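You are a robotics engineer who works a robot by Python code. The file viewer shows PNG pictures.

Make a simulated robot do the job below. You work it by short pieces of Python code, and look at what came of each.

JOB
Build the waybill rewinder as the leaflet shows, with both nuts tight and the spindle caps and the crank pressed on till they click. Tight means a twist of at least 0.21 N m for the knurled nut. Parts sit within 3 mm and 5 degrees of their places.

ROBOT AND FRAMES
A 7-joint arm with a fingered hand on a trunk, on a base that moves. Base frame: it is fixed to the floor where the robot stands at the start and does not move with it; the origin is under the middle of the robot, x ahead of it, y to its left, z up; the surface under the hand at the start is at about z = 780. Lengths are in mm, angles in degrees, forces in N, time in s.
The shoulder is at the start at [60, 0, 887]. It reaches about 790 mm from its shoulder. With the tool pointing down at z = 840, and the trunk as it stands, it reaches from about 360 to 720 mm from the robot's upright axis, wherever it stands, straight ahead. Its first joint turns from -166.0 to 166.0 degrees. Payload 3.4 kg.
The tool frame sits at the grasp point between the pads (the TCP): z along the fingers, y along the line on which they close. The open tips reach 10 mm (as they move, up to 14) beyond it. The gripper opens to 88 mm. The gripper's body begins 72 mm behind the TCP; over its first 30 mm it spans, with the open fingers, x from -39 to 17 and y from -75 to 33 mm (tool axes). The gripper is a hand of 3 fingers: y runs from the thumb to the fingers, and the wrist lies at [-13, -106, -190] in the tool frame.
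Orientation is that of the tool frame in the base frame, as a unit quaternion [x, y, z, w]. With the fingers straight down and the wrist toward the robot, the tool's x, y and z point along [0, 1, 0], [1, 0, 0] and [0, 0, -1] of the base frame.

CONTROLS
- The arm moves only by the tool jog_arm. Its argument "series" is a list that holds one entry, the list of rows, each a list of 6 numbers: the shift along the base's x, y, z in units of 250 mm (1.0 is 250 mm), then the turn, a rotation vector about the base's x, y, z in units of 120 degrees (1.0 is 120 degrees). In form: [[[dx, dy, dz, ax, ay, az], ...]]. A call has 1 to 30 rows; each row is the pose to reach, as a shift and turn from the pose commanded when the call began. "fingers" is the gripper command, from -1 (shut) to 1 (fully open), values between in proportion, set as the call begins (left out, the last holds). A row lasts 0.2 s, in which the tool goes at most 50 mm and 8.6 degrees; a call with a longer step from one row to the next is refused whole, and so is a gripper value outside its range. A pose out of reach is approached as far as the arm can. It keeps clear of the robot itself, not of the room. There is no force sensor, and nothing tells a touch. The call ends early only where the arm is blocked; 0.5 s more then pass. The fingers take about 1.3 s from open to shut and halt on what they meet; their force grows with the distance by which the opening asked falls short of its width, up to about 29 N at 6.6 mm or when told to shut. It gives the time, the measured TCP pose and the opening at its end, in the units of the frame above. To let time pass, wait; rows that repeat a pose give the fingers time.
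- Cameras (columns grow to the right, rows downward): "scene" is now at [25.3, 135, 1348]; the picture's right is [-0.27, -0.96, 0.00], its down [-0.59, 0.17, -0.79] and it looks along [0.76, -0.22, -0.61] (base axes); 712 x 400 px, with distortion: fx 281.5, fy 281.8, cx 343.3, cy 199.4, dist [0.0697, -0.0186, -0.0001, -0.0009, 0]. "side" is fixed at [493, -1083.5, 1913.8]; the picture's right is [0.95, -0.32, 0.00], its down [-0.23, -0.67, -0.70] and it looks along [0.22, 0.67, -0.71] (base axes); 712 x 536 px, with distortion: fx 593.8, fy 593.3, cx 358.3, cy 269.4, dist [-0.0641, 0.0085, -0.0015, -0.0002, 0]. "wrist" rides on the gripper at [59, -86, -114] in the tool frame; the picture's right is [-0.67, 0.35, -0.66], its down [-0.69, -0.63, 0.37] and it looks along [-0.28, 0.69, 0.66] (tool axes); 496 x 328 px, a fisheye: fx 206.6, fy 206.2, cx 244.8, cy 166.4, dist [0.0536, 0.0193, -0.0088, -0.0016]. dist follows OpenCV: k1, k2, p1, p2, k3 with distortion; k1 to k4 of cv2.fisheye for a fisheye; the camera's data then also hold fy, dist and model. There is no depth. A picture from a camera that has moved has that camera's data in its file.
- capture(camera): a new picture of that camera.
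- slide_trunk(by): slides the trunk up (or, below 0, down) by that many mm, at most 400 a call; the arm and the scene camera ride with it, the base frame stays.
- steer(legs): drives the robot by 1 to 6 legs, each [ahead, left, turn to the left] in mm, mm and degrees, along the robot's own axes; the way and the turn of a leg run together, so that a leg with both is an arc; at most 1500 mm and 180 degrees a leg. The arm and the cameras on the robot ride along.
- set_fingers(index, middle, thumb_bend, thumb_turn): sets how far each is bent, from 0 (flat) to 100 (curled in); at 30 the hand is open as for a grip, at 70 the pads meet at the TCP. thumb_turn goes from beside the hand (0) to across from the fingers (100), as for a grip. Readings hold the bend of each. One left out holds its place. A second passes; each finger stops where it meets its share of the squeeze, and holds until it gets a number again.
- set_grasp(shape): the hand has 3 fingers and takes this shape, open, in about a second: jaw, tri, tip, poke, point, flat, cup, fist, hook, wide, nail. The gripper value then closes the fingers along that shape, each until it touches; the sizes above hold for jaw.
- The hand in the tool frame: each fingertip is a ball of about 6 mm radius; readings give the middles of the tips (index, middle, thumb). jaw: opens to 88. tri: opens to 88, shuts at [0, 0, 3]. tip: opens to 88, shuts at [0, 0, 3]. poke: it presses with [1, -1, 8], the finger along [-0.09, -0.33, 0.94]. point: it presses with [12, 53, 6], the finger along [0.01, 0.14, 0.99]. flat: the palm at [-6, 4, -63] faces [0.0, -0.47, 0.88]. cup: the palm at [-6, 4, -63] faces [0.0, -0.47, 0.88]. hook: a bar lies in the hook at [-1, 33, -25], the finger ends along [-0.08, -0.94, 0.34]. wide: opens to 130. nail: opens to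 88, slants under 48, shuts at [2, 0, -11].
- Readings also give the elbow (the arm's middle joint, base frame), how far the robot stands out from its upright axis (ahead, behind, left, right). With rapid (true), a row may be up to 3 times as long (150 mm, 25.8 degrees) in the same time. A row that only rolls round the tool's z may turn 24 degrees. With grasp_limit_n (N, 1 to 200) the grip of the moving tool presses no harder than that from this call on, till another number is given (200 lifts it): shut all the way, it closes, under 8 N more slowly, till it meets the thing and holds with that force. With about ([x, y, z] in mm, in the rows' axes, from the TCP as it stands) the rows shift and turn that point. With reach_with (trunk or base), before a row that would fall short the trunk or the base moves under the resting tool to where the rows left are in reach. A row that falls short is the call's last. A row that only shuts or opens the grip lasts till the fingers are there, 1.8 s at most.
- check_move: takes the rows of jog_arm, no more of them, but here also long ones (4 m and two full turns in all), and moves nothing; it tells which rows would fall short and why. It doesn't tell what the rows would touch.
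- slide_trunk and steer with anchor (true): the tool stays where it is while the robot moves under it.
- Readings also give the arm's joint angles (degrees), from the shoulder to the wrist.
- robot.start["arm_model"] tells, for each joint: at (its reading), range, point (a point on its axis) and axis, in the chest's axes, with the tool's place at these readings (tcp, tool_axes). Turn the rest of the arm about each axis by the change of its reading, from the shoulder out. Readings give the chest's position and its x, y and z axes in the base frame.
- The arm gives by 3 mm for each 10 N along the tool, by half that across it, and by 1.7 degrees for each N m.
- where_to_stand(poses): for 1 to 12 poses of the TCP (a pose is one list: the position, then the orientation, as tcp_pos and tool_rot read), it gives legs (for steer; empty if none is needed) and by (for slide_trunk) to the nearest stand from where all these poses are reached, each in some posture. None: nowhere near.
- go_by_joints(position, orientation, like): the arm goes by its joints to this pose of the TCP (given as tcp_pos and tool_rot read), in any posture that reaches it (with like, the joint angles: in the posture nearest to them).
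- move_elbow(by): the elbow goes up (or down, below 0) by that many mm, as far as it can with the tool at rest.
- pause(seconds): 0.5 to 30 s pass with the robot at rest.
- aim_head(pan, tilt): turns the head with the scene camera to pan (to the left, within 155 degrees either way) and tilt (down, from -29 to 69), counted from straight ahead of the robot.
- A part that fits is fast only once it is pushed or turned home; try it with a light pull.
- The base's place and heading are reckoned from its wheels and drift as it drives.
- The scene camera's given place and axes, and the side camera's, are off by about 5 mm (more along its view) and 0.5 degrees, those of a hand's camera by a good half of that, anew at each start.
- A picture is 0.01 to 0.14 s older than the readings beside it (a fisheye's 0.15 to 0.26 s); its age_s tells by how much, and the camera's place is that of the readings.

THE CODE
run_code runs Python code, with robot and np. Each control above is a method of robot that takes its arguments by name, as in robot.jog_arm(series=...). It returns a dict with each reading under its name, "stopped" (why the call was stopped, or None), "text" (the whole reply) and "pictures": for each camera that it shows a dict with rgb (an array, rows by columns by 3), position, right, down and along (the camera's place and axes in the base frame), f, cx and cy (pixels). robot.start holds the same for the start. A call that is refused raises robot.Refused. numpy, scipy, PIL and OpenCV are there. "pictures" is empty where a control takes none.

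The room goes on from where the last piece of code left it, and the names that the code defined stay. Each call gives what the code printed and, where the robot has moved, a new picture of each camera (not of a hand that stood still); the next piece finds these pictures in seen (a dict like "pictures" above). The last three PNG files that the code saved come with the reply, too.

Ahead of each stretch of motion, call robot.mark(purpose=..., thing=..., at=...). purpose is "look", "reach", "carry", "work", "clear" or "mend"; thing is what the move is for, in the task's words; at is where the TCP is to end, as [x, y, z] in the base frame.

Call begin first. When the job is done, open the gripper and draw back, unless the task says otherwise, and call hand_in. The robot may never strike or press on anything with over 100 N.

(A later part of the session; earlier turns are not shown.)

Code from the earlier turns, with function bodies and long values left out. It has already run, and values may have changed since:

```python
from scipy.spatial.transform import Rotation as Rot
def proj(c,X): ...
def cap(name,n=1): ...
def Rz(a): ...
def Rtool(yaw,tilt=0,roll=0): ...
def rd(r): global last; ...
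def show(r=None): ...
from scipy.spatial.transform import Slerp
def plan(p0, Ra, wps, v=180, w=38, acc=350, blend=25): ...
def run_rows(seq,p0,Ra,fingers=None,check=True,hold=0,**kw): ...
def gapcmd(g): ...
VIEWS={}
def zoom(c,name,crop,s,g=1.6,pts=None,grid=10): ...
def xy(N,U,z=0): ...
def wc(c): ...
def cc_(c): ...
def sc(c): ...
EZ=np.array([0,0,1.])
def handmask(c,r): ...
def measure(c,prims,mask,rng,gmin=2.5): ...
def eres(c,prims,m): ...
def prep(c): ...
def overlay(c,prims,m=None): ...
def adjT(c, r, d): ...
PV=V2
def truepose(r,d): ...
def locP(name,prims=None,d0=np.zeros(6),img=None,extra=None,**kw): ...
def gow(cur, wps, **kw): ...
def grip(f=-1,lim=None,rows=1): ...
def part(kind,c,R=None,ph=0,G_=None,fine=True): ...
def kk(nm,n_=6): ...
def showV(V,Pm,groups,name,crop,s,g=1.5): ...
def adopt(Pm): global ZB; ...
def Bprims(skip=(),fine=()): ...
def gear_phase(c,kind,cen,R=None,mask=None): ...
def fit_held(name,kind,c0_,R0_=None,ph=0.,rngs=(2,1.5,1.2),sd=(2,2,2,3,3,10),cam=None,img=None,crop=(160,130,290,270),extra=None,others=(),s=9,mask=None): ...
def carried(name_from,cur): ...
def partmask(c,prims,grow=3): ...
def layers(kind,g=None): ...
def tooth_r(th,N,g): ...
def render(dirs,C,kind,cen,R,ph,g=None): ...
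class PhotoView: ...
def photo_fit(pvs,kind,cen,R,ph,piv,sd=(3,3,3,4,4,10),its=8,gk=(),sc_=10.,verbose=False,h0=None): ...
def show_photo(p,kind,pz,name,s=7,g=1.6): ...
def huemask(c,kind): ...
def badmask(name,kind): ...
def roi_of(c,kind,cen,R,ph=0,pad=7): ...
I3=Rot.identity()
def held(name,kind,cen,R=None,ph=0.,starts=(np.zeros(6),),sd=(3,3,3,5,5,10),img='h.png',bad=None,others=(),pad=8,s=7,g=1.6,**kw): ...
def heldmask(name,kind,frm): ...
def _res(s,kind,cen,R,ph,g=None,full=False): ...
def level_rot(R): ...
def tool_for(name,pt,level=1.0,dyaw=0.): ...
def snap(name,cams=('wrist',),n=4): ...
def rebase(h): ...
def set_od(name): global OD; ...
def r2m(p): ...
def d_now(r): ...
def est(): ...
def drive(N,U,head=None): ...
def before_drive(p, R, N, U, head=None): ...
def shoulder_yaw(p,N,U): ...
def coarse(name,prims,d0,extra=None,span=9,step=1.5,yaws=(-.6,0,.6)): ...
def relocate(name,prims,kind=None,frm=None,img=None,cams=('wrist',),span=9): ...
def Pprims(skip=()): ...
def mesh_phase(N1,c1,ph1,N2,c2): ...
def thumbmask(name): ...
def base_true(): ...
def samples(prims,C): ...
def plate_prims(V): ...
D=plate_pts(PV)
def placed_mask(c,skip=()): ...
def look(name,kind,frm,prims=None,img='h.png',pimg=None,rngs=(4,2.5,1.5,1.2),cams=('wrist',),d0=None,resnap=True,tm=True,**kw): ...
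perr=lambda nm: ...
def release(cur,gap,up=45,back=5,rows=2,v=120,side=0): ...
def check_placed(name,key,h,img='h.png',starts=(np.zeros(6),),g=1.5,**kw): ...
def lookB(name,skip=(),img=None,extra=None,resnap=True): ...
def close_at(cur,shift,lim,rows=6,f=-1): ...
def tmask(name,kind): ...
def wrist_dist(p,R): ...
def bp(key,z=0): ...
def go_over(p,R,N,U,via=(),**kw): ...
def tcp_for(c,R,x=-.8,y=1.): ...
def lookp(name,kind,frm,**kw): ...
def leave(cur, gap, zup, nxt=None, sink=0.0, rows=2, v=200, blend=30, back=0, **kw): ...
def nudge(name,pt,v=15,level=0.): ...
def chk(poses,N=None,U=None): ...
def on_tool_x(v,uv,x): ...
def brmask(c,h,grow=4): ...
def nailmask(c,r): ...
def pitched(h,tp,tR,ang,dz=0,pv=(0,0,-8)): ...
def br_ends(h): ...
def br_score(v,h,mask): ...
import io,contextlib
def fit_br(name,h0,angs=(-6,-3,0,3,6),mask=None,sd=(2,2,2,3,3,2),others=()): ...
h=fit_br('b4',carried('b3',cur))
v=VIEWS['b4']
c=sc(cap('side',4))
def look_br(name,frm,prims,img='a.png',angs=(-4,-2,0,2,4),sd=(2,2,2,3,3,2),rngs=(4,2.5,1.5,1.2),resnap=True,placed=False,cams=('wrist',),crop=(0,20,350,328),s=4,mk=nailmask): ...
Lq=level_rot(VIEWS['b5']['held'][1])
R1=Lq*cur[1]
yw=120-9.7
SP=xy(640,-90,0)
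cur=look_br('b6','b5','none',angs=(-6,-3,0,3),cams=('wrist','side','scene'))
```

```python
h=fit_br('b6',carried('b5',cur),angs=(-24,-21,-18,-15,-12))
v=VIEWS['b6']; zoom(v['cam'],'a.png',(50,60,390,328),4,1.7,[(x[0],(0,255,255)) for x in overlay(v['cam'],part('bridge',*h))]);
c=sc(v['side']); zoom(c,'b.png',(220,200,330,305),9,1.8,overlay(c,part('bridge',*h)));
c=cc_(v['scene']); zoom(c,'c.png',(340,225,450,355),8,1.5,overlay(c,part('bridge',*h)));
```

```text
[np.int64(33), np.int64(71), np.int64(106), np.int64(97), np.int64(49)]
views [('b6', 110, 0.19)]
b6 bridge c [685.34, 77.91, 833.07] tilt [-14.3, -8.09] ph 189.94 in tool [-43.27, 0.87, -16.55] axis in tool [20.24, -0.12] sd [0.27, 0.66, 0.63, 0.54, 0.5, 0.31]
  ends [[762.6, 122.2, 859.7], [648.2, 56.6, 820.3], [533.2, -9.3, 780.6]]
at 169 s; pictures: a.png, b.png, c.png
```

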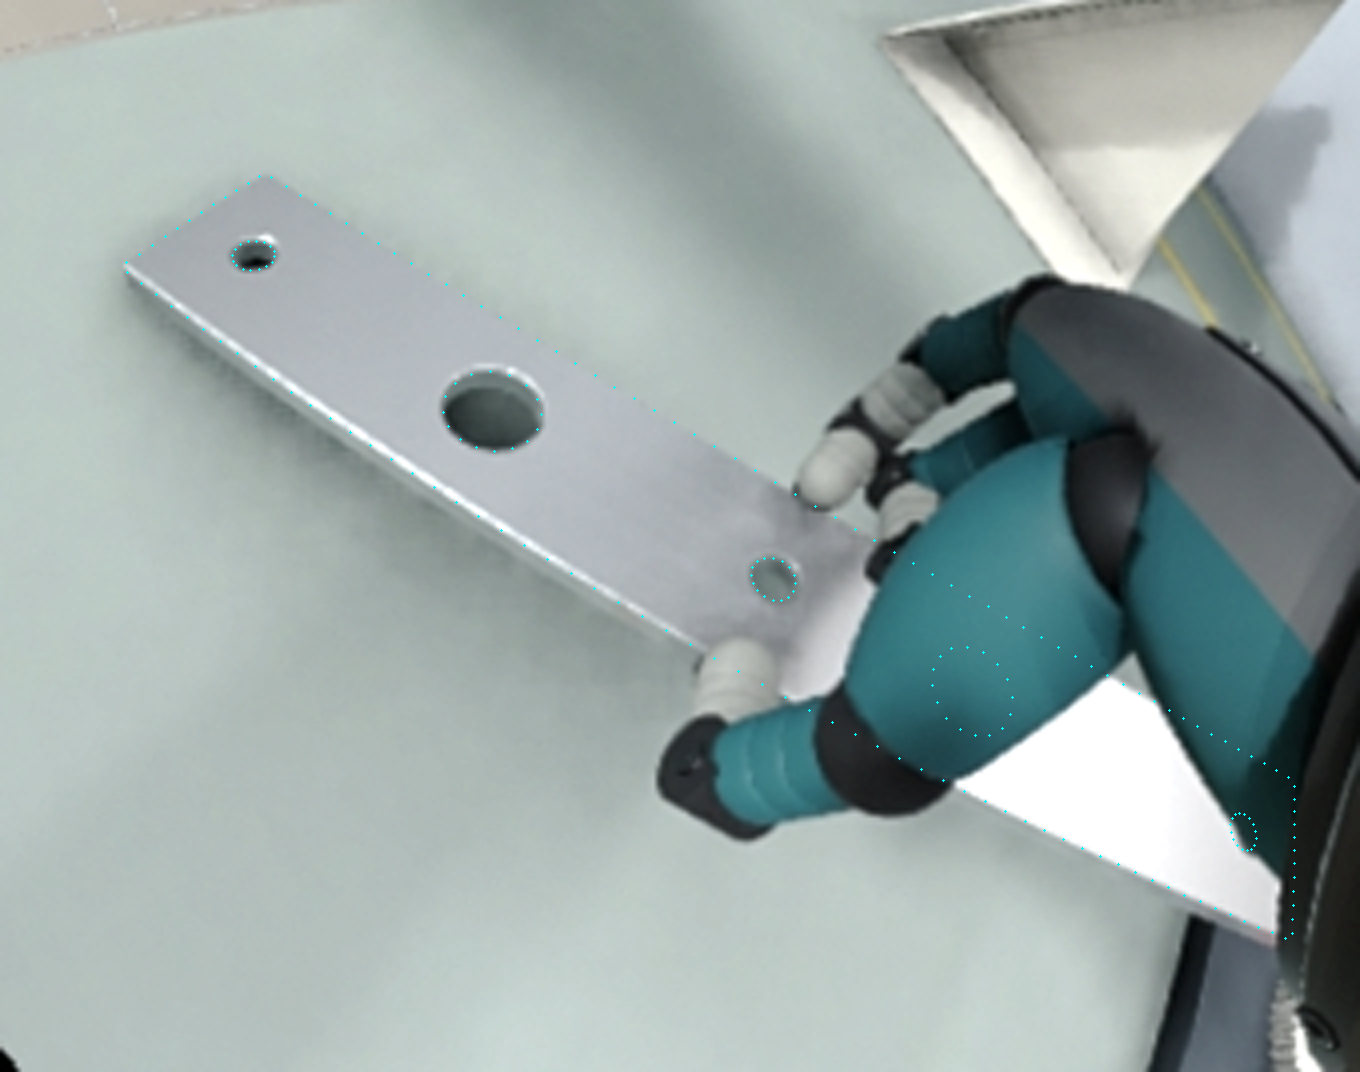

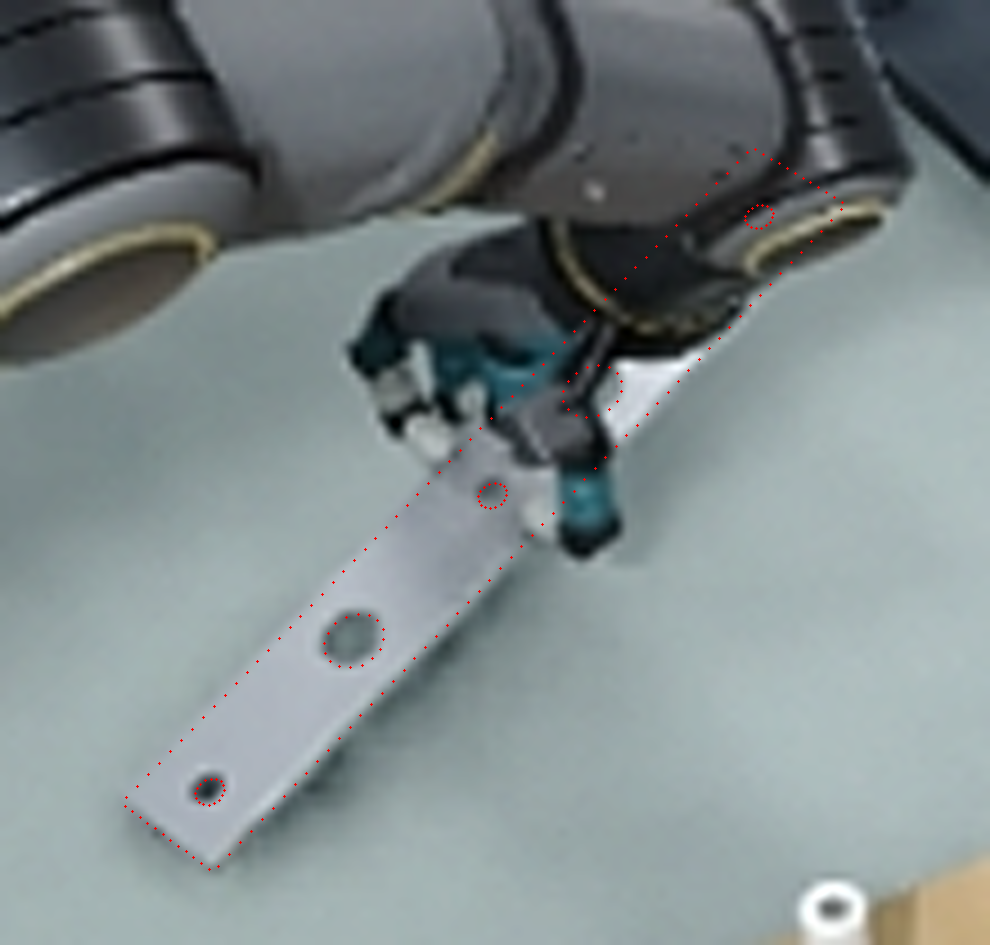

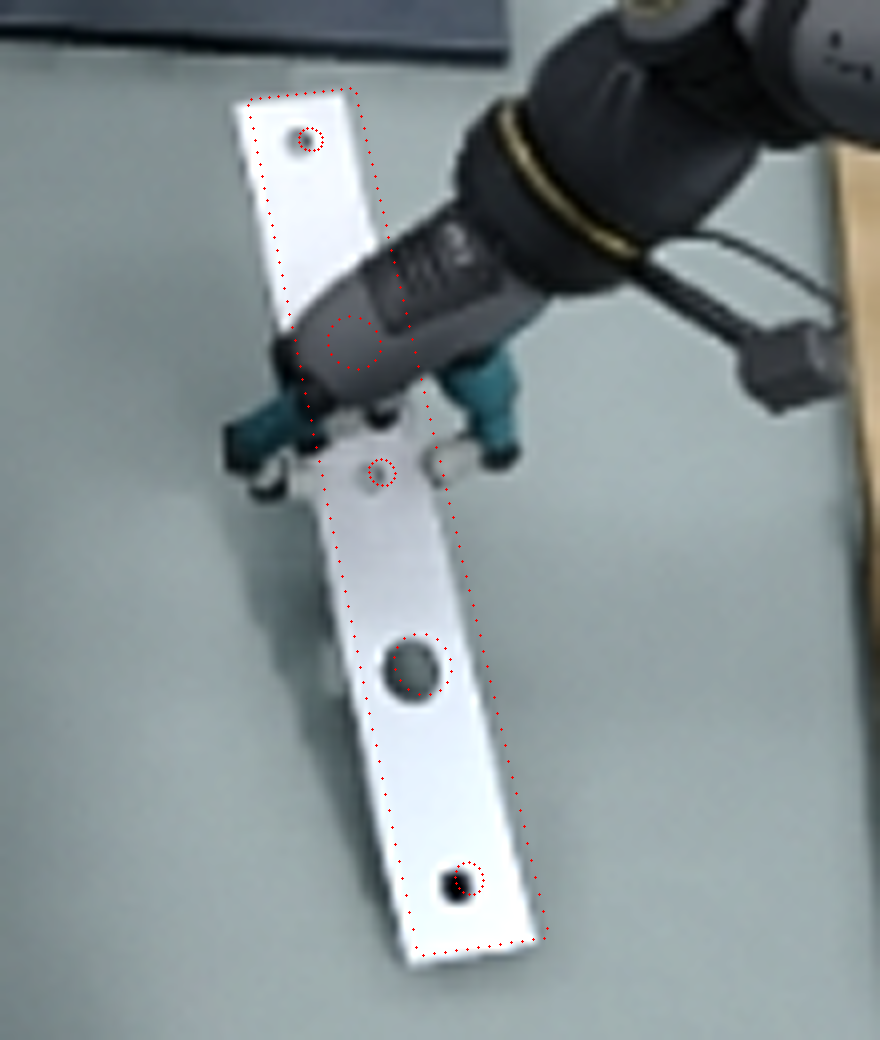

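```python
print(PV['th'])
e=np.array(br_ends(h)); dirb=e[1]-e[2]; Lh=np.linalg.norm(dirb[:2]); dirb=np.r_[dirb[:2]/Lh,0]; a0=np.arctan2(e[1,2]-e[2,2],Lh); print(np.degrees(a0))
Rf=Rtool(120); wps=[]
sl=Slerp([0,1],Rot.concatenate([cur[1],Rf]))
for f_ in (.33,.66,1.):
    a=a0*(1-f_*.985); wps.append((cur[0]+dirb*139*(np.cos(a)-np.cos(a0))+EZ*138.3*(np.sin(a)-np.sin(a0)),sl(f_),45 if f_<1 else 30))
gow(cur,wps,hold=1,blend=5)
print(last['fingertips'])
cur=look_br('b7','b3','none',angs=(-3,0,3),cams=('wrist','side','scene'),crop=(50,40,390,328))
```

```text
11.496886959186014
16.67422247652857
rows 6 t 171.1 tcp [645.4, 62.8, 780.7] moved-asked [-0.6  0.9 -0.5] gap 32.7 q [28.0, 54.6, 40.2, 97.3, 5.0, 47.2, -110.0]
[[0.9, 21.9, -11.1], [-6.9, -1.6, -49.0], [0.4, -22.8, -10.5]]
[np.int64(100), np.int64(135), np.int64(85)]
views [('b7', 146, 0.19)]
b7 bridge c [691.39, 81.73, 782.16] tilt [-0.41, -0.02] ph 190.01 in tool [-44.16, 0.35, -1.54] axis in tool [0.21, 0.31] sd [0.14, 0.17, 0.18, 0.35, 0.2, 0.08]
  ends [[771.6, 128.8, 782.7], [652.8, 59.1, 781.9], [533.6, -10.9, 781.0]]
at 171 s; pictures: scene, wrist, side, a.png
```

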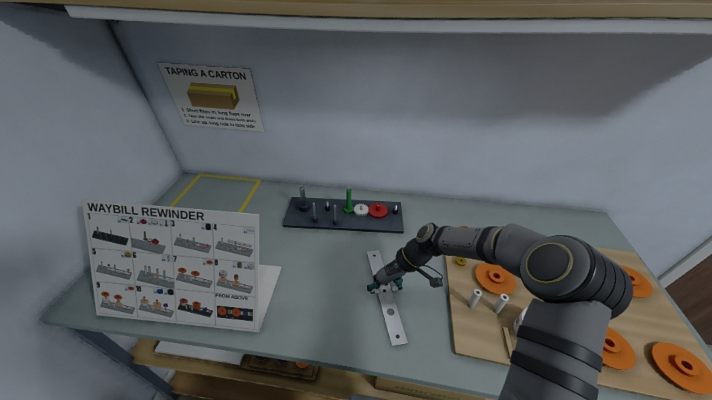

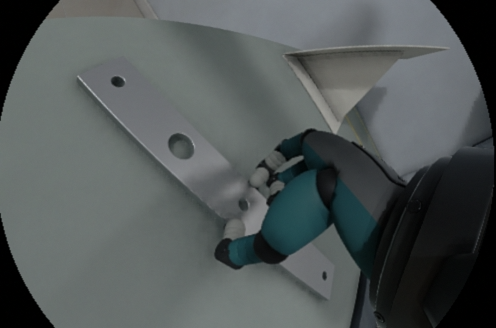

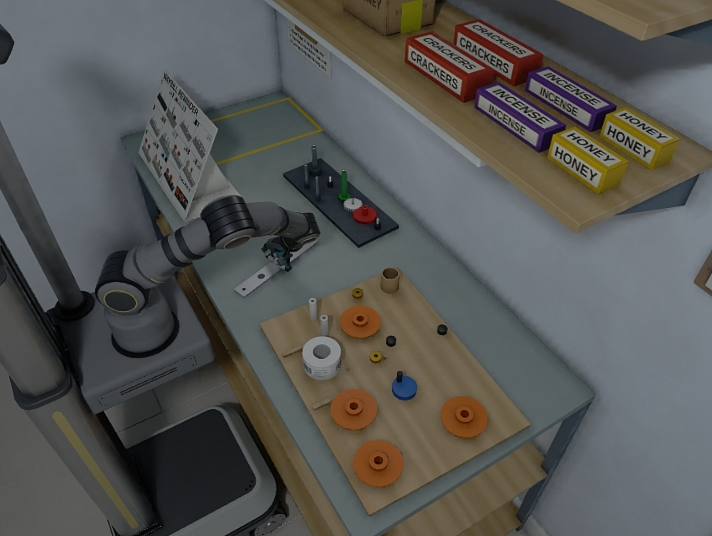

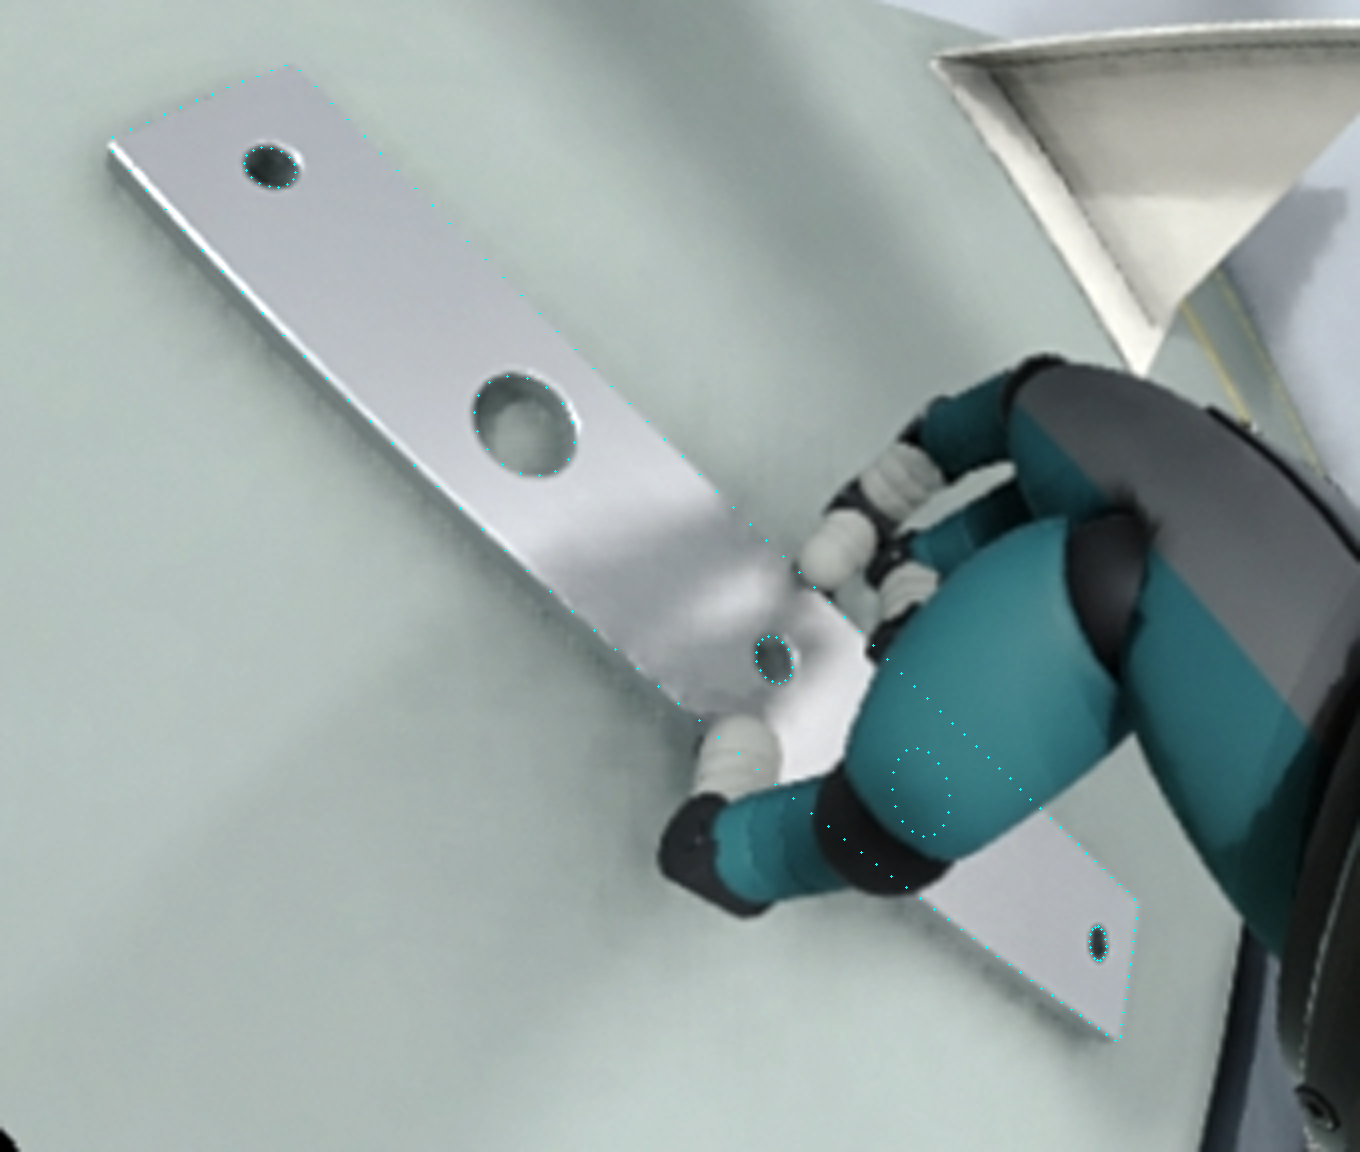

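```python
hb=rebase(VIEWS['b7']['held']); hb=(np.r_[hb[0][:2],782.2],I3,hb[2]); ZT=782.2; print(hb)
BRC=hb[0]+Rz(hb[2]).apply([0,-44.7,0]); y2=hb[2]-360 if hb[2]>180 else hb[2]; print(y2)
robot.mark(purpose='clear',thing='bridge',at=(BRC+[0,0,50]).round().tolist())
seq=[cur]*2+plan(cur[0],cur[1],[(cur[0]+[0,0,25],None,80),(BRC+[0,0,48],Rtool(y2+150)),(BRC+[0,0,50],Rtool(y2+75)),(BRC+[0,0,48],Rtool(y2))],v=120,w=41,blend=10)
print(len(seq)); r=run_rows(seq,*cur,fingers=gapcmd(48)); show()
robot.mark(purpose='reach',thing='bridge',at=(BRC+[0,0,8]).round().tolist())
r=rd(robot.set_grasp(shape='jaw')); print(r['fingertips'])
snap('b8',('wrist','side','scene')); v=VIEWS['b8']; d0=d_now(v['r']); v['d']=d0; v['cam']=adjT(wc(v['wrist']),v['r'],d0); v['true']=cur=truepose(v['r'],d0)
h=fit_br('b8',hb,angs=(0,),mask=handmask(wc(v['wrist']),v['r']),sd=(4,4,2,.3,.3,1))
zoom(v['cam'],'a.png',(50,40,390,328),4,1.7,[(x[0],(0,255,255)) for x in overlay(v['cam'],part('bridge',*h))]);
```

```text
(array([691.4,  81.7, 782.2]), Rotation.from_matrix(array([[1., 0., 0.],
                            [0., 1., 0.],
                            [0., 0., 1.]])), np.float64(300.411844094295))
-59.58815590570498
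27
t 177.7 tcp [644.0, 62.6, 831.3] rot [0.964, 0.267, 0.0, -0.001] gap 47.7 bend [55.0, 93.0, 38.0, 100.0] 
  q [0.4, 42.3, 40.8, 105.4, 115.3, -75.0, -33.8] base [245.6, -163.6, 13.4] chest [245.3, -161.1, 1039.3] stopped None
[[5.1, 46.3, 2.5], [-10.2, 43.1, 4.3], [0.9, -48.8, 1.9]]
[np.int64(171)]
views [('b8', 191, 0.18)]
b8 bridge c [691.57, 80.91, 780.14] tilt [0.49, -0.42] ph 300.72 in tool [46.36, 0.69, 50.52] axis in tool [0.32, 0.58] sd [0.24, 0.18, 0.18, 0.21, 0.14, 0.07]
  ends [[771.5, 128.4, 779.8], [653.1, 58.1, 780.3], [534.3, -12.6, 780.8]]
at 181 s; pictures: scene, wrist, side, a.png
```

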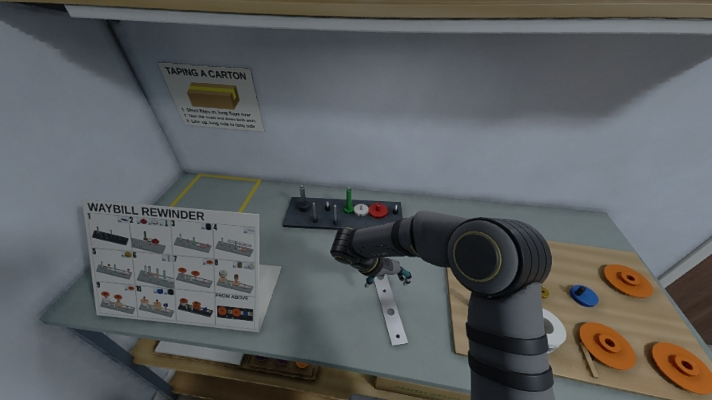

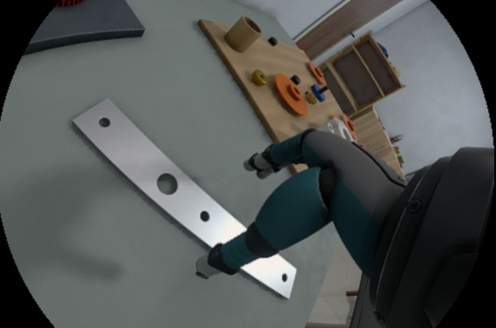

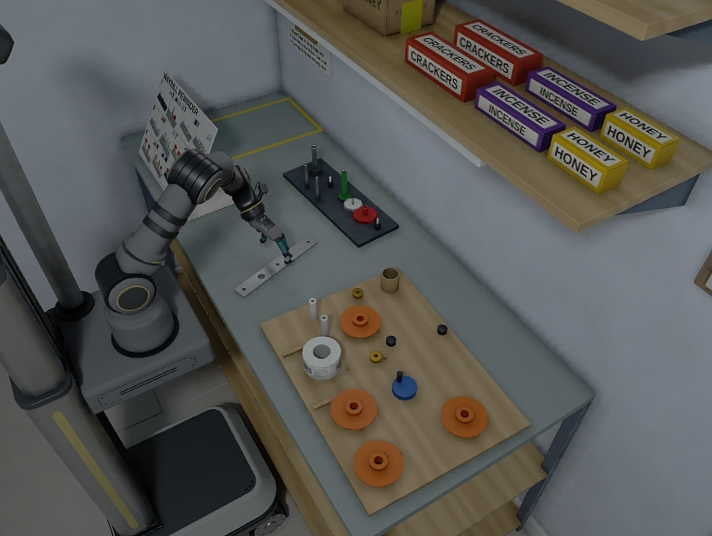

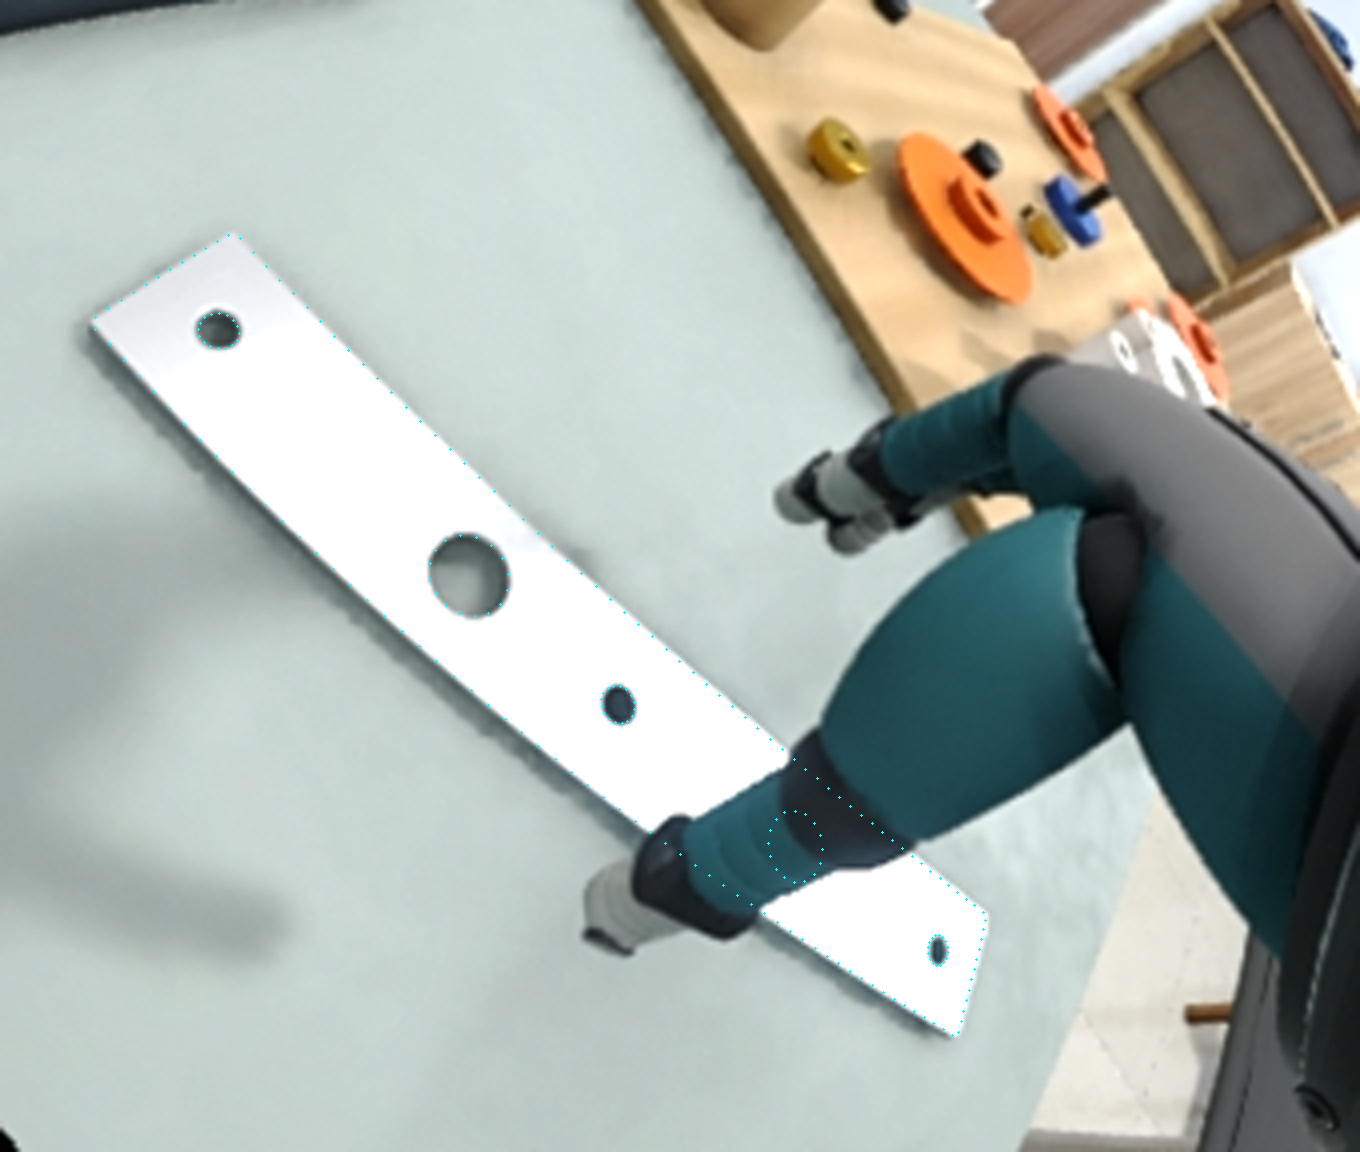

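```python
hb=rebase(h); BRC=h[0]+(h[1]*Rz(h[2])).apply([0,-44.7,0]); Rg=Rtool(hb[2]-360)
tg=tcp_for(BRC+[0,0,7.0],Rg,0,0)
gow(cur,[(tg+[0,0,14],Rg,60),(tg,None,22)],hold=1,fingers=gapcmd(47),blend=4); print(last['fingertips'],last['bend'])
def own_view(name,cams=('wrist',)):
    snap(name,cams); v=VIEWS[name]; d0=d_now(v['r']); v['d']=d0; v['cam']=adjT(wc(v['wrist']),v['r'],d0); v['true']=truepose(v['r'],d0); return v['true']
def br_in_tool(name):
    v=VIEWS[name]; h=v['held']; tp,tR=v['true']; Q=tR.inv()*h[1]*Rz(h[2]); c=tR.inv().apply(h[0]-tp)+Q.apply([0,-44.7,0]); a=Q.apply([0,1,0]); b=Q.apply([1,0,0])
    print('  COM bottom in tool',np.round(c,2).tolist(),'pitch',round(np.degrees(a[2]),2),'yaw',round(np.degrees(a[1]),2),'roll',round(np.degrees(b[2]),2))
cur=own_view('b9'); v=VIEWS['b9']
h=fit_br('b9',h,angs=(0,),mask=handmask(wc(v['wrist']),v['r']),sd=(4,4,3,.5,.5,1)); br_in_tool('b9')
zoom(v['cam'],'a.png',(50,40,390,328),4,1.4,[(x[0],(0,255,255)) for x in overlay(v['cam'],part('bridge',*h))]);
```

```text
rows 7 t 184.6 tcp [647.6, 62.6, 790.5] moved-asked [ 1.7 -0.1  2.6] gap 46.6 q [-2.2, 48.7, 37.3, 103.7, 111.1, -72.5, -29.9]
[[4.6, 29.2, 3.5], [-9.6, 29.2, 2.9], [0.8, -30.6, 3.2]] [49.0, 49.0, 49.0, 100.0]
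[np.int64(159)]
views [('b9', 186, 0.13)]
b9 bridge c [691.38, 81.68, 781.19] tilt [0.41, -0.79] ph 300.86 in tool [43.85, -0.61, 8.96] axis in tool [0.18, 0.94] sd [0.17, 0.11, 0.14, 0.22, 0.13, 0.07]
  ends [[771.2, 129.4, 781.3], [653.0, 58.7, 781.1], [534.3, -12.2, 781.0]]
  COM bottom in tool [-0.84, -0.45, 8.82] pitch 0.18 yaw -0.2 roll 0.94
at 185 s; pictures: scene, wrist, side, a.png
```

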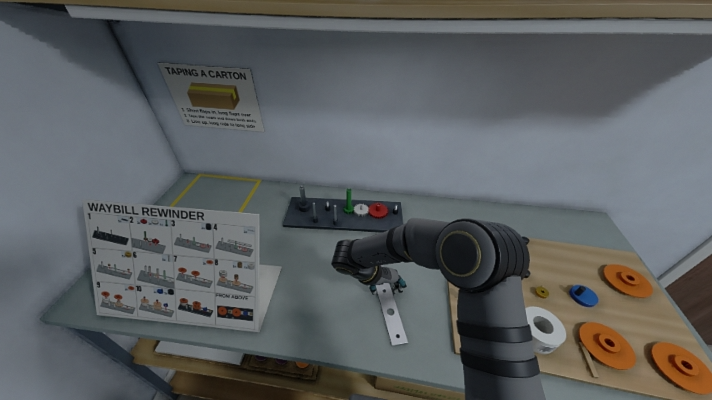

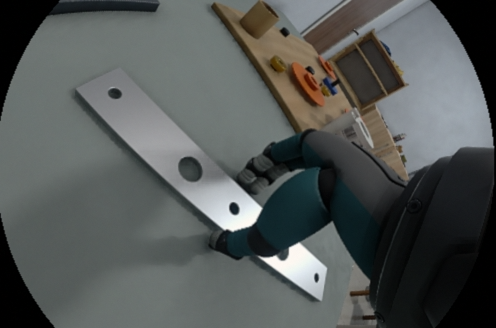

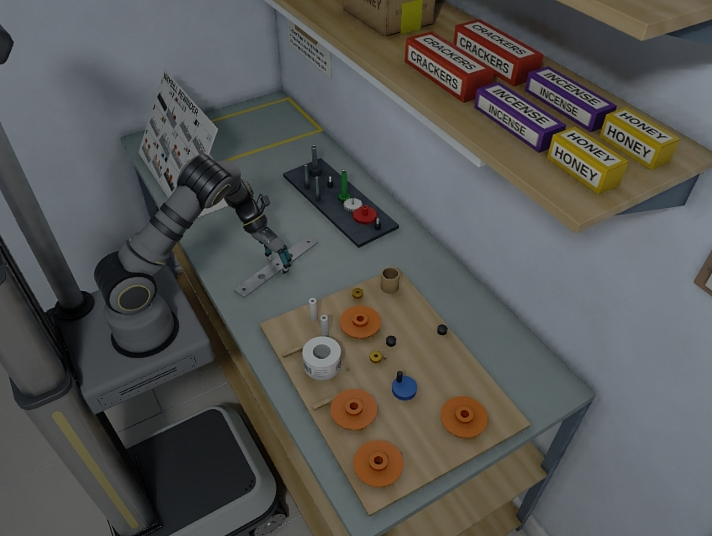

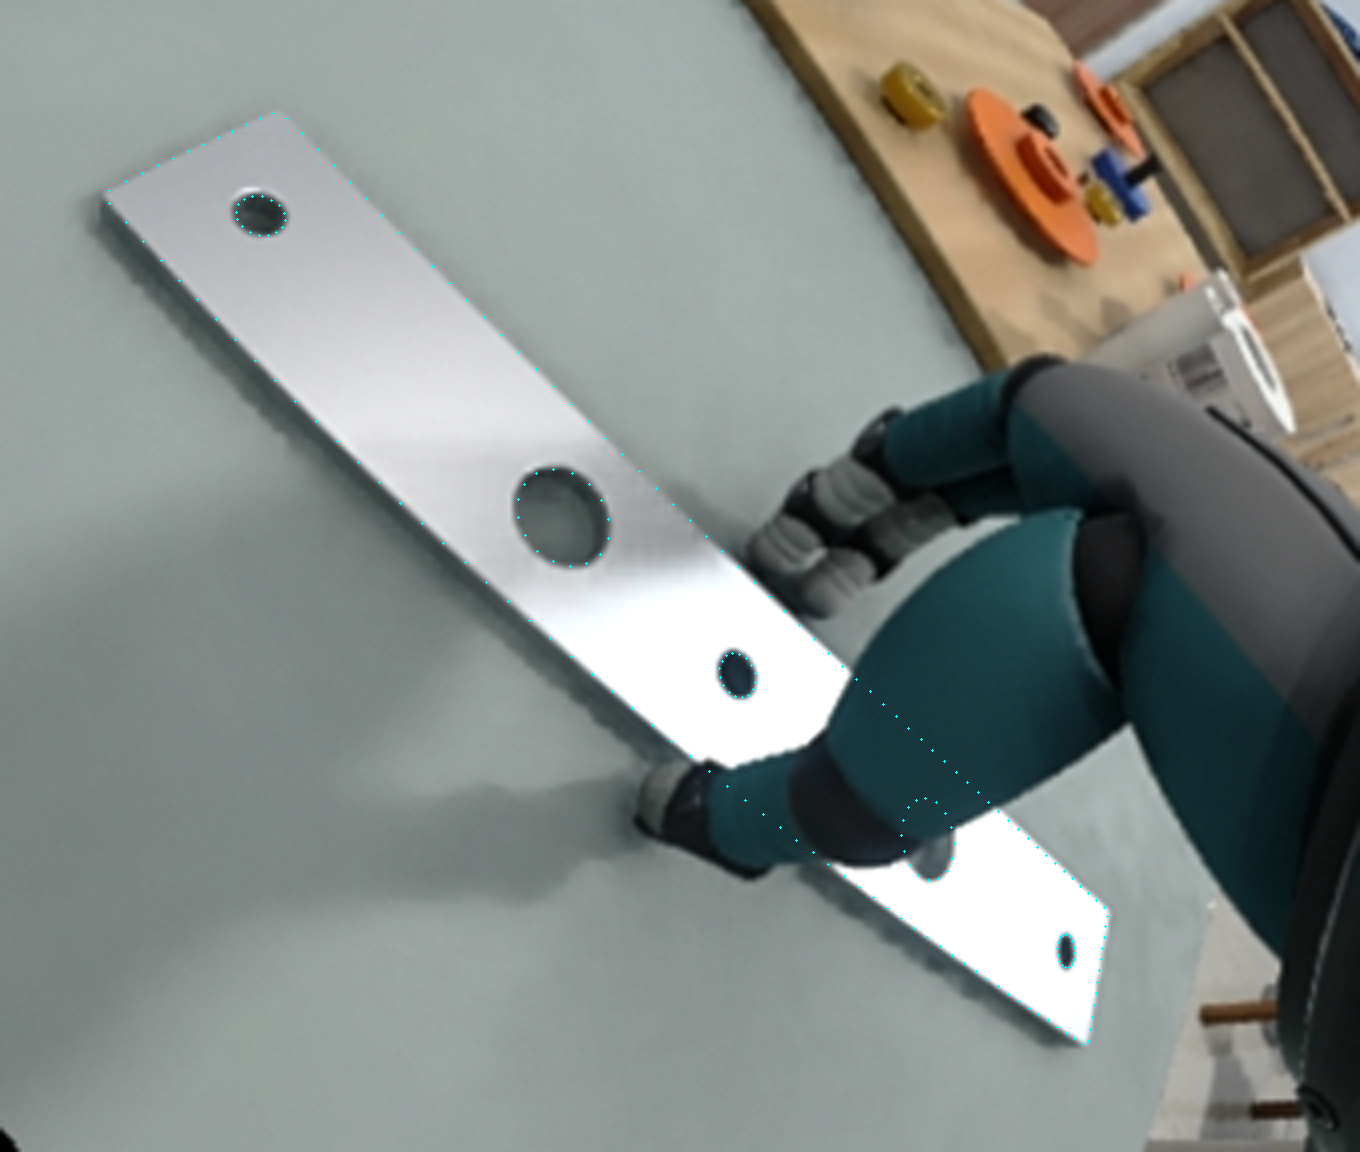

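```python
r=grip(-1,14,rows=4)
robot.mark(purpose='carry',thing='bridge',at=(D['id_b']+[0,0,22]).round().tolist())
cur=own_view('b10'); v=VIEWS['b10']
h=fit_br('b10',h,angs=(0,),mask=handmask(wc(v['wrist']),v['r']),sd=(4,4,3,.5,.5,1)); br_in_tool('b10')
gow(cur,[(cur[0]+[0,0,13],None)],v=30,hold=1); print(last['fingertips'],last['bend'])
cur=look_br('b11','b10','none',mk=handmask,crop=(50,40,390,328)); br_in_tool('b11')
```

```text
t 186.0 gap 36.7 tips [[4.3, 21.4, 4.4], [-9.3, 23.7, 3.3], [-0.6, -27.8, 2.8]] tcp [648.4, 60.4, 790.2] None
[np.int64(157)]
views [('b10', 187, 0.16)]
b10 bridge c [689.9, 81.95, 780.12] tilt [0.47, -0.93] ph 300.77 in tool [43.71, -2.43, 9.48] axis in tool [0.22, 1.35] sd [0.16, 0.11, 0.14, 0.22, 0.13, 0.07]
  ends [[769.8, 129.5, 780.2], [651.5, 59.1, 780.1], [532.7, -11.7, 779.9]]
  COM bottom in tool [-0.99, -2.17, 9.32] pitch 0.21 yaw -0.33 roll 1.35
rows 3 t 187.4 tcp [647.4, 61.5, 800.2] moved-asked [-1.   1.1 -3. ] gap 24.5 q [-1.4, 46.9, 38.2, 104.1, 112.3, -73.1, -31.2]
[[6.8, 15.0, 2.8], [-9.3, 19.4, 2.8], [-0.9, -20.7, 1.9]] [61.0, 58.0, 60.0, 100.0]
[np.int64(64), np.int64(31), np.int64(40), np.int64(36), np.int64(28)]
views [('b11', 84, 0.31)]
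b11 bridge c [688.61, 84.88, 785.38] tilt [6.98, -2.6] ph 300.07 in tool [43.72, -3.93, 14.65] axis in tool [4.74, 5.71] sd [0.25, 0.37, 0.41, 0.47, 0.31, 0.21]
  ends [[768.5, 131.8, 777.7], [650.2, 62.3, 789.1], [531.3, -7.4, 800.5]]
  COM bottom in tool [-0.83, -3.96, 10.93] pitch 4.77 yaw 0.04 roll 5.69
at 187 s; pictures: scene, wrist, side, a.png
```

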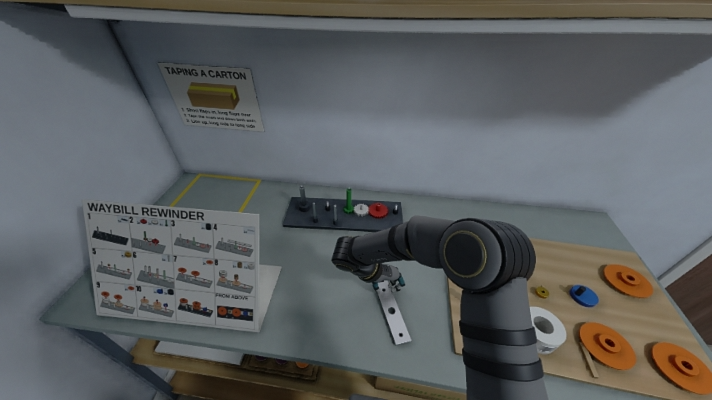

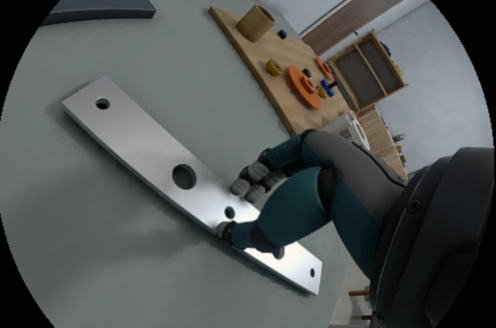

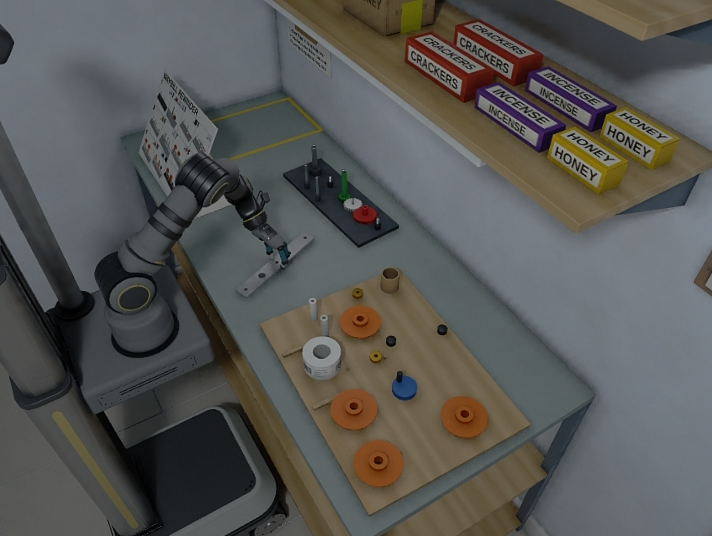

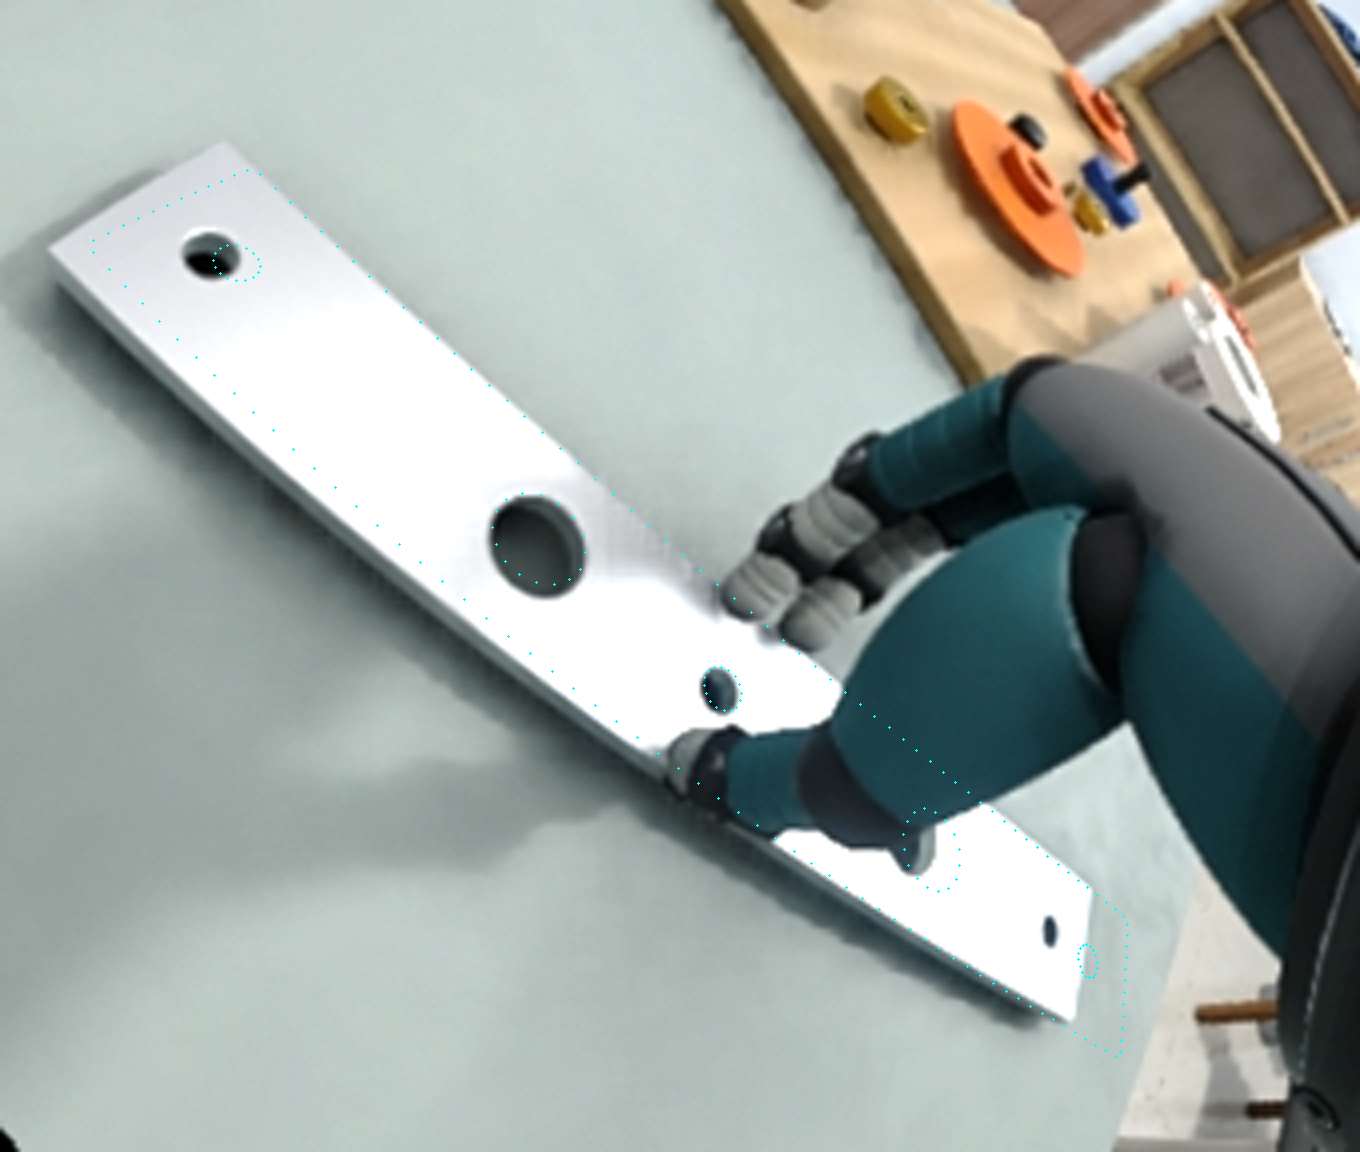

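```python
v=VIEWS['b11']; mk=handmask(wc(v['wrist']),v['r']); h0=carried('b10',cur); best=[]
for dz in (-2,-4,-6,-9):
  for a in (-2,0,2,4):
    for dy in (0,-3):
        hh=pitched(h0,*cur,a,dz); hh=(hh[0]+cur[1].apply([0,dy,0]),hh[1],hh[2])
        with contextlib.redirect_stdout(io.StringIO()): hh=fit_held('b11','bridge',*hh,rngs=(4,2.5,1.5,1.2),sd=(3,3,3,3,3,3),mask=mk,img=None)
        best.append((br_score(v,hh,mk),hh))
print(sorted([int(b[0]) for b in best])[::-1][:8]); h=fit_br('b11',max(best,key=lambda b:b[0])[1],(0,),mk); br_in_tool('b11')
zoom(v['cam'],'a.png',(50,40,390,328),4,1.2,[(x[0],(0,255,255)) for x in overlay(v['cam'],part('bridge',*h))]);
zoom(v['cam'],'b.png',(195,155,295,265),10,1.3,[(proj(v['cam'],cur[0]+cur[1].apply(np.array(last['fingertips']))),(0,255,0))]);
c=sc(cap('side',4)); zoom(c,'c.png',(225,205,325,300),10,1.8,overlay(c,part('bridge',*h)));
```

```text
[132, 118, 115, 102, 95, 74, 65, 55]
[np.int64(153)]
views [('b11', 184, 0.17)]
b11 bridge c [687.37, 86.73, 787.06] tilt [0.32, -1.55] ph 304.66 in tool [43.58, -6.15, 12.97] axis in tool [-0.47, 1.43] sd [0.16, 0.09, 0.14, 0.25, 0.17, 0.06]
  ends [[763.8, 139.6, 788.1], [650.6, 61.3, 786.6], [536.9, -17.4, 785.1]]
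  COM bottom in tool [-1.0, -2.86, 13.42] pitch -0.57 yaw -4.22 roll 1.39
at 187 s; pictures: a.png, b.png, c.png
```

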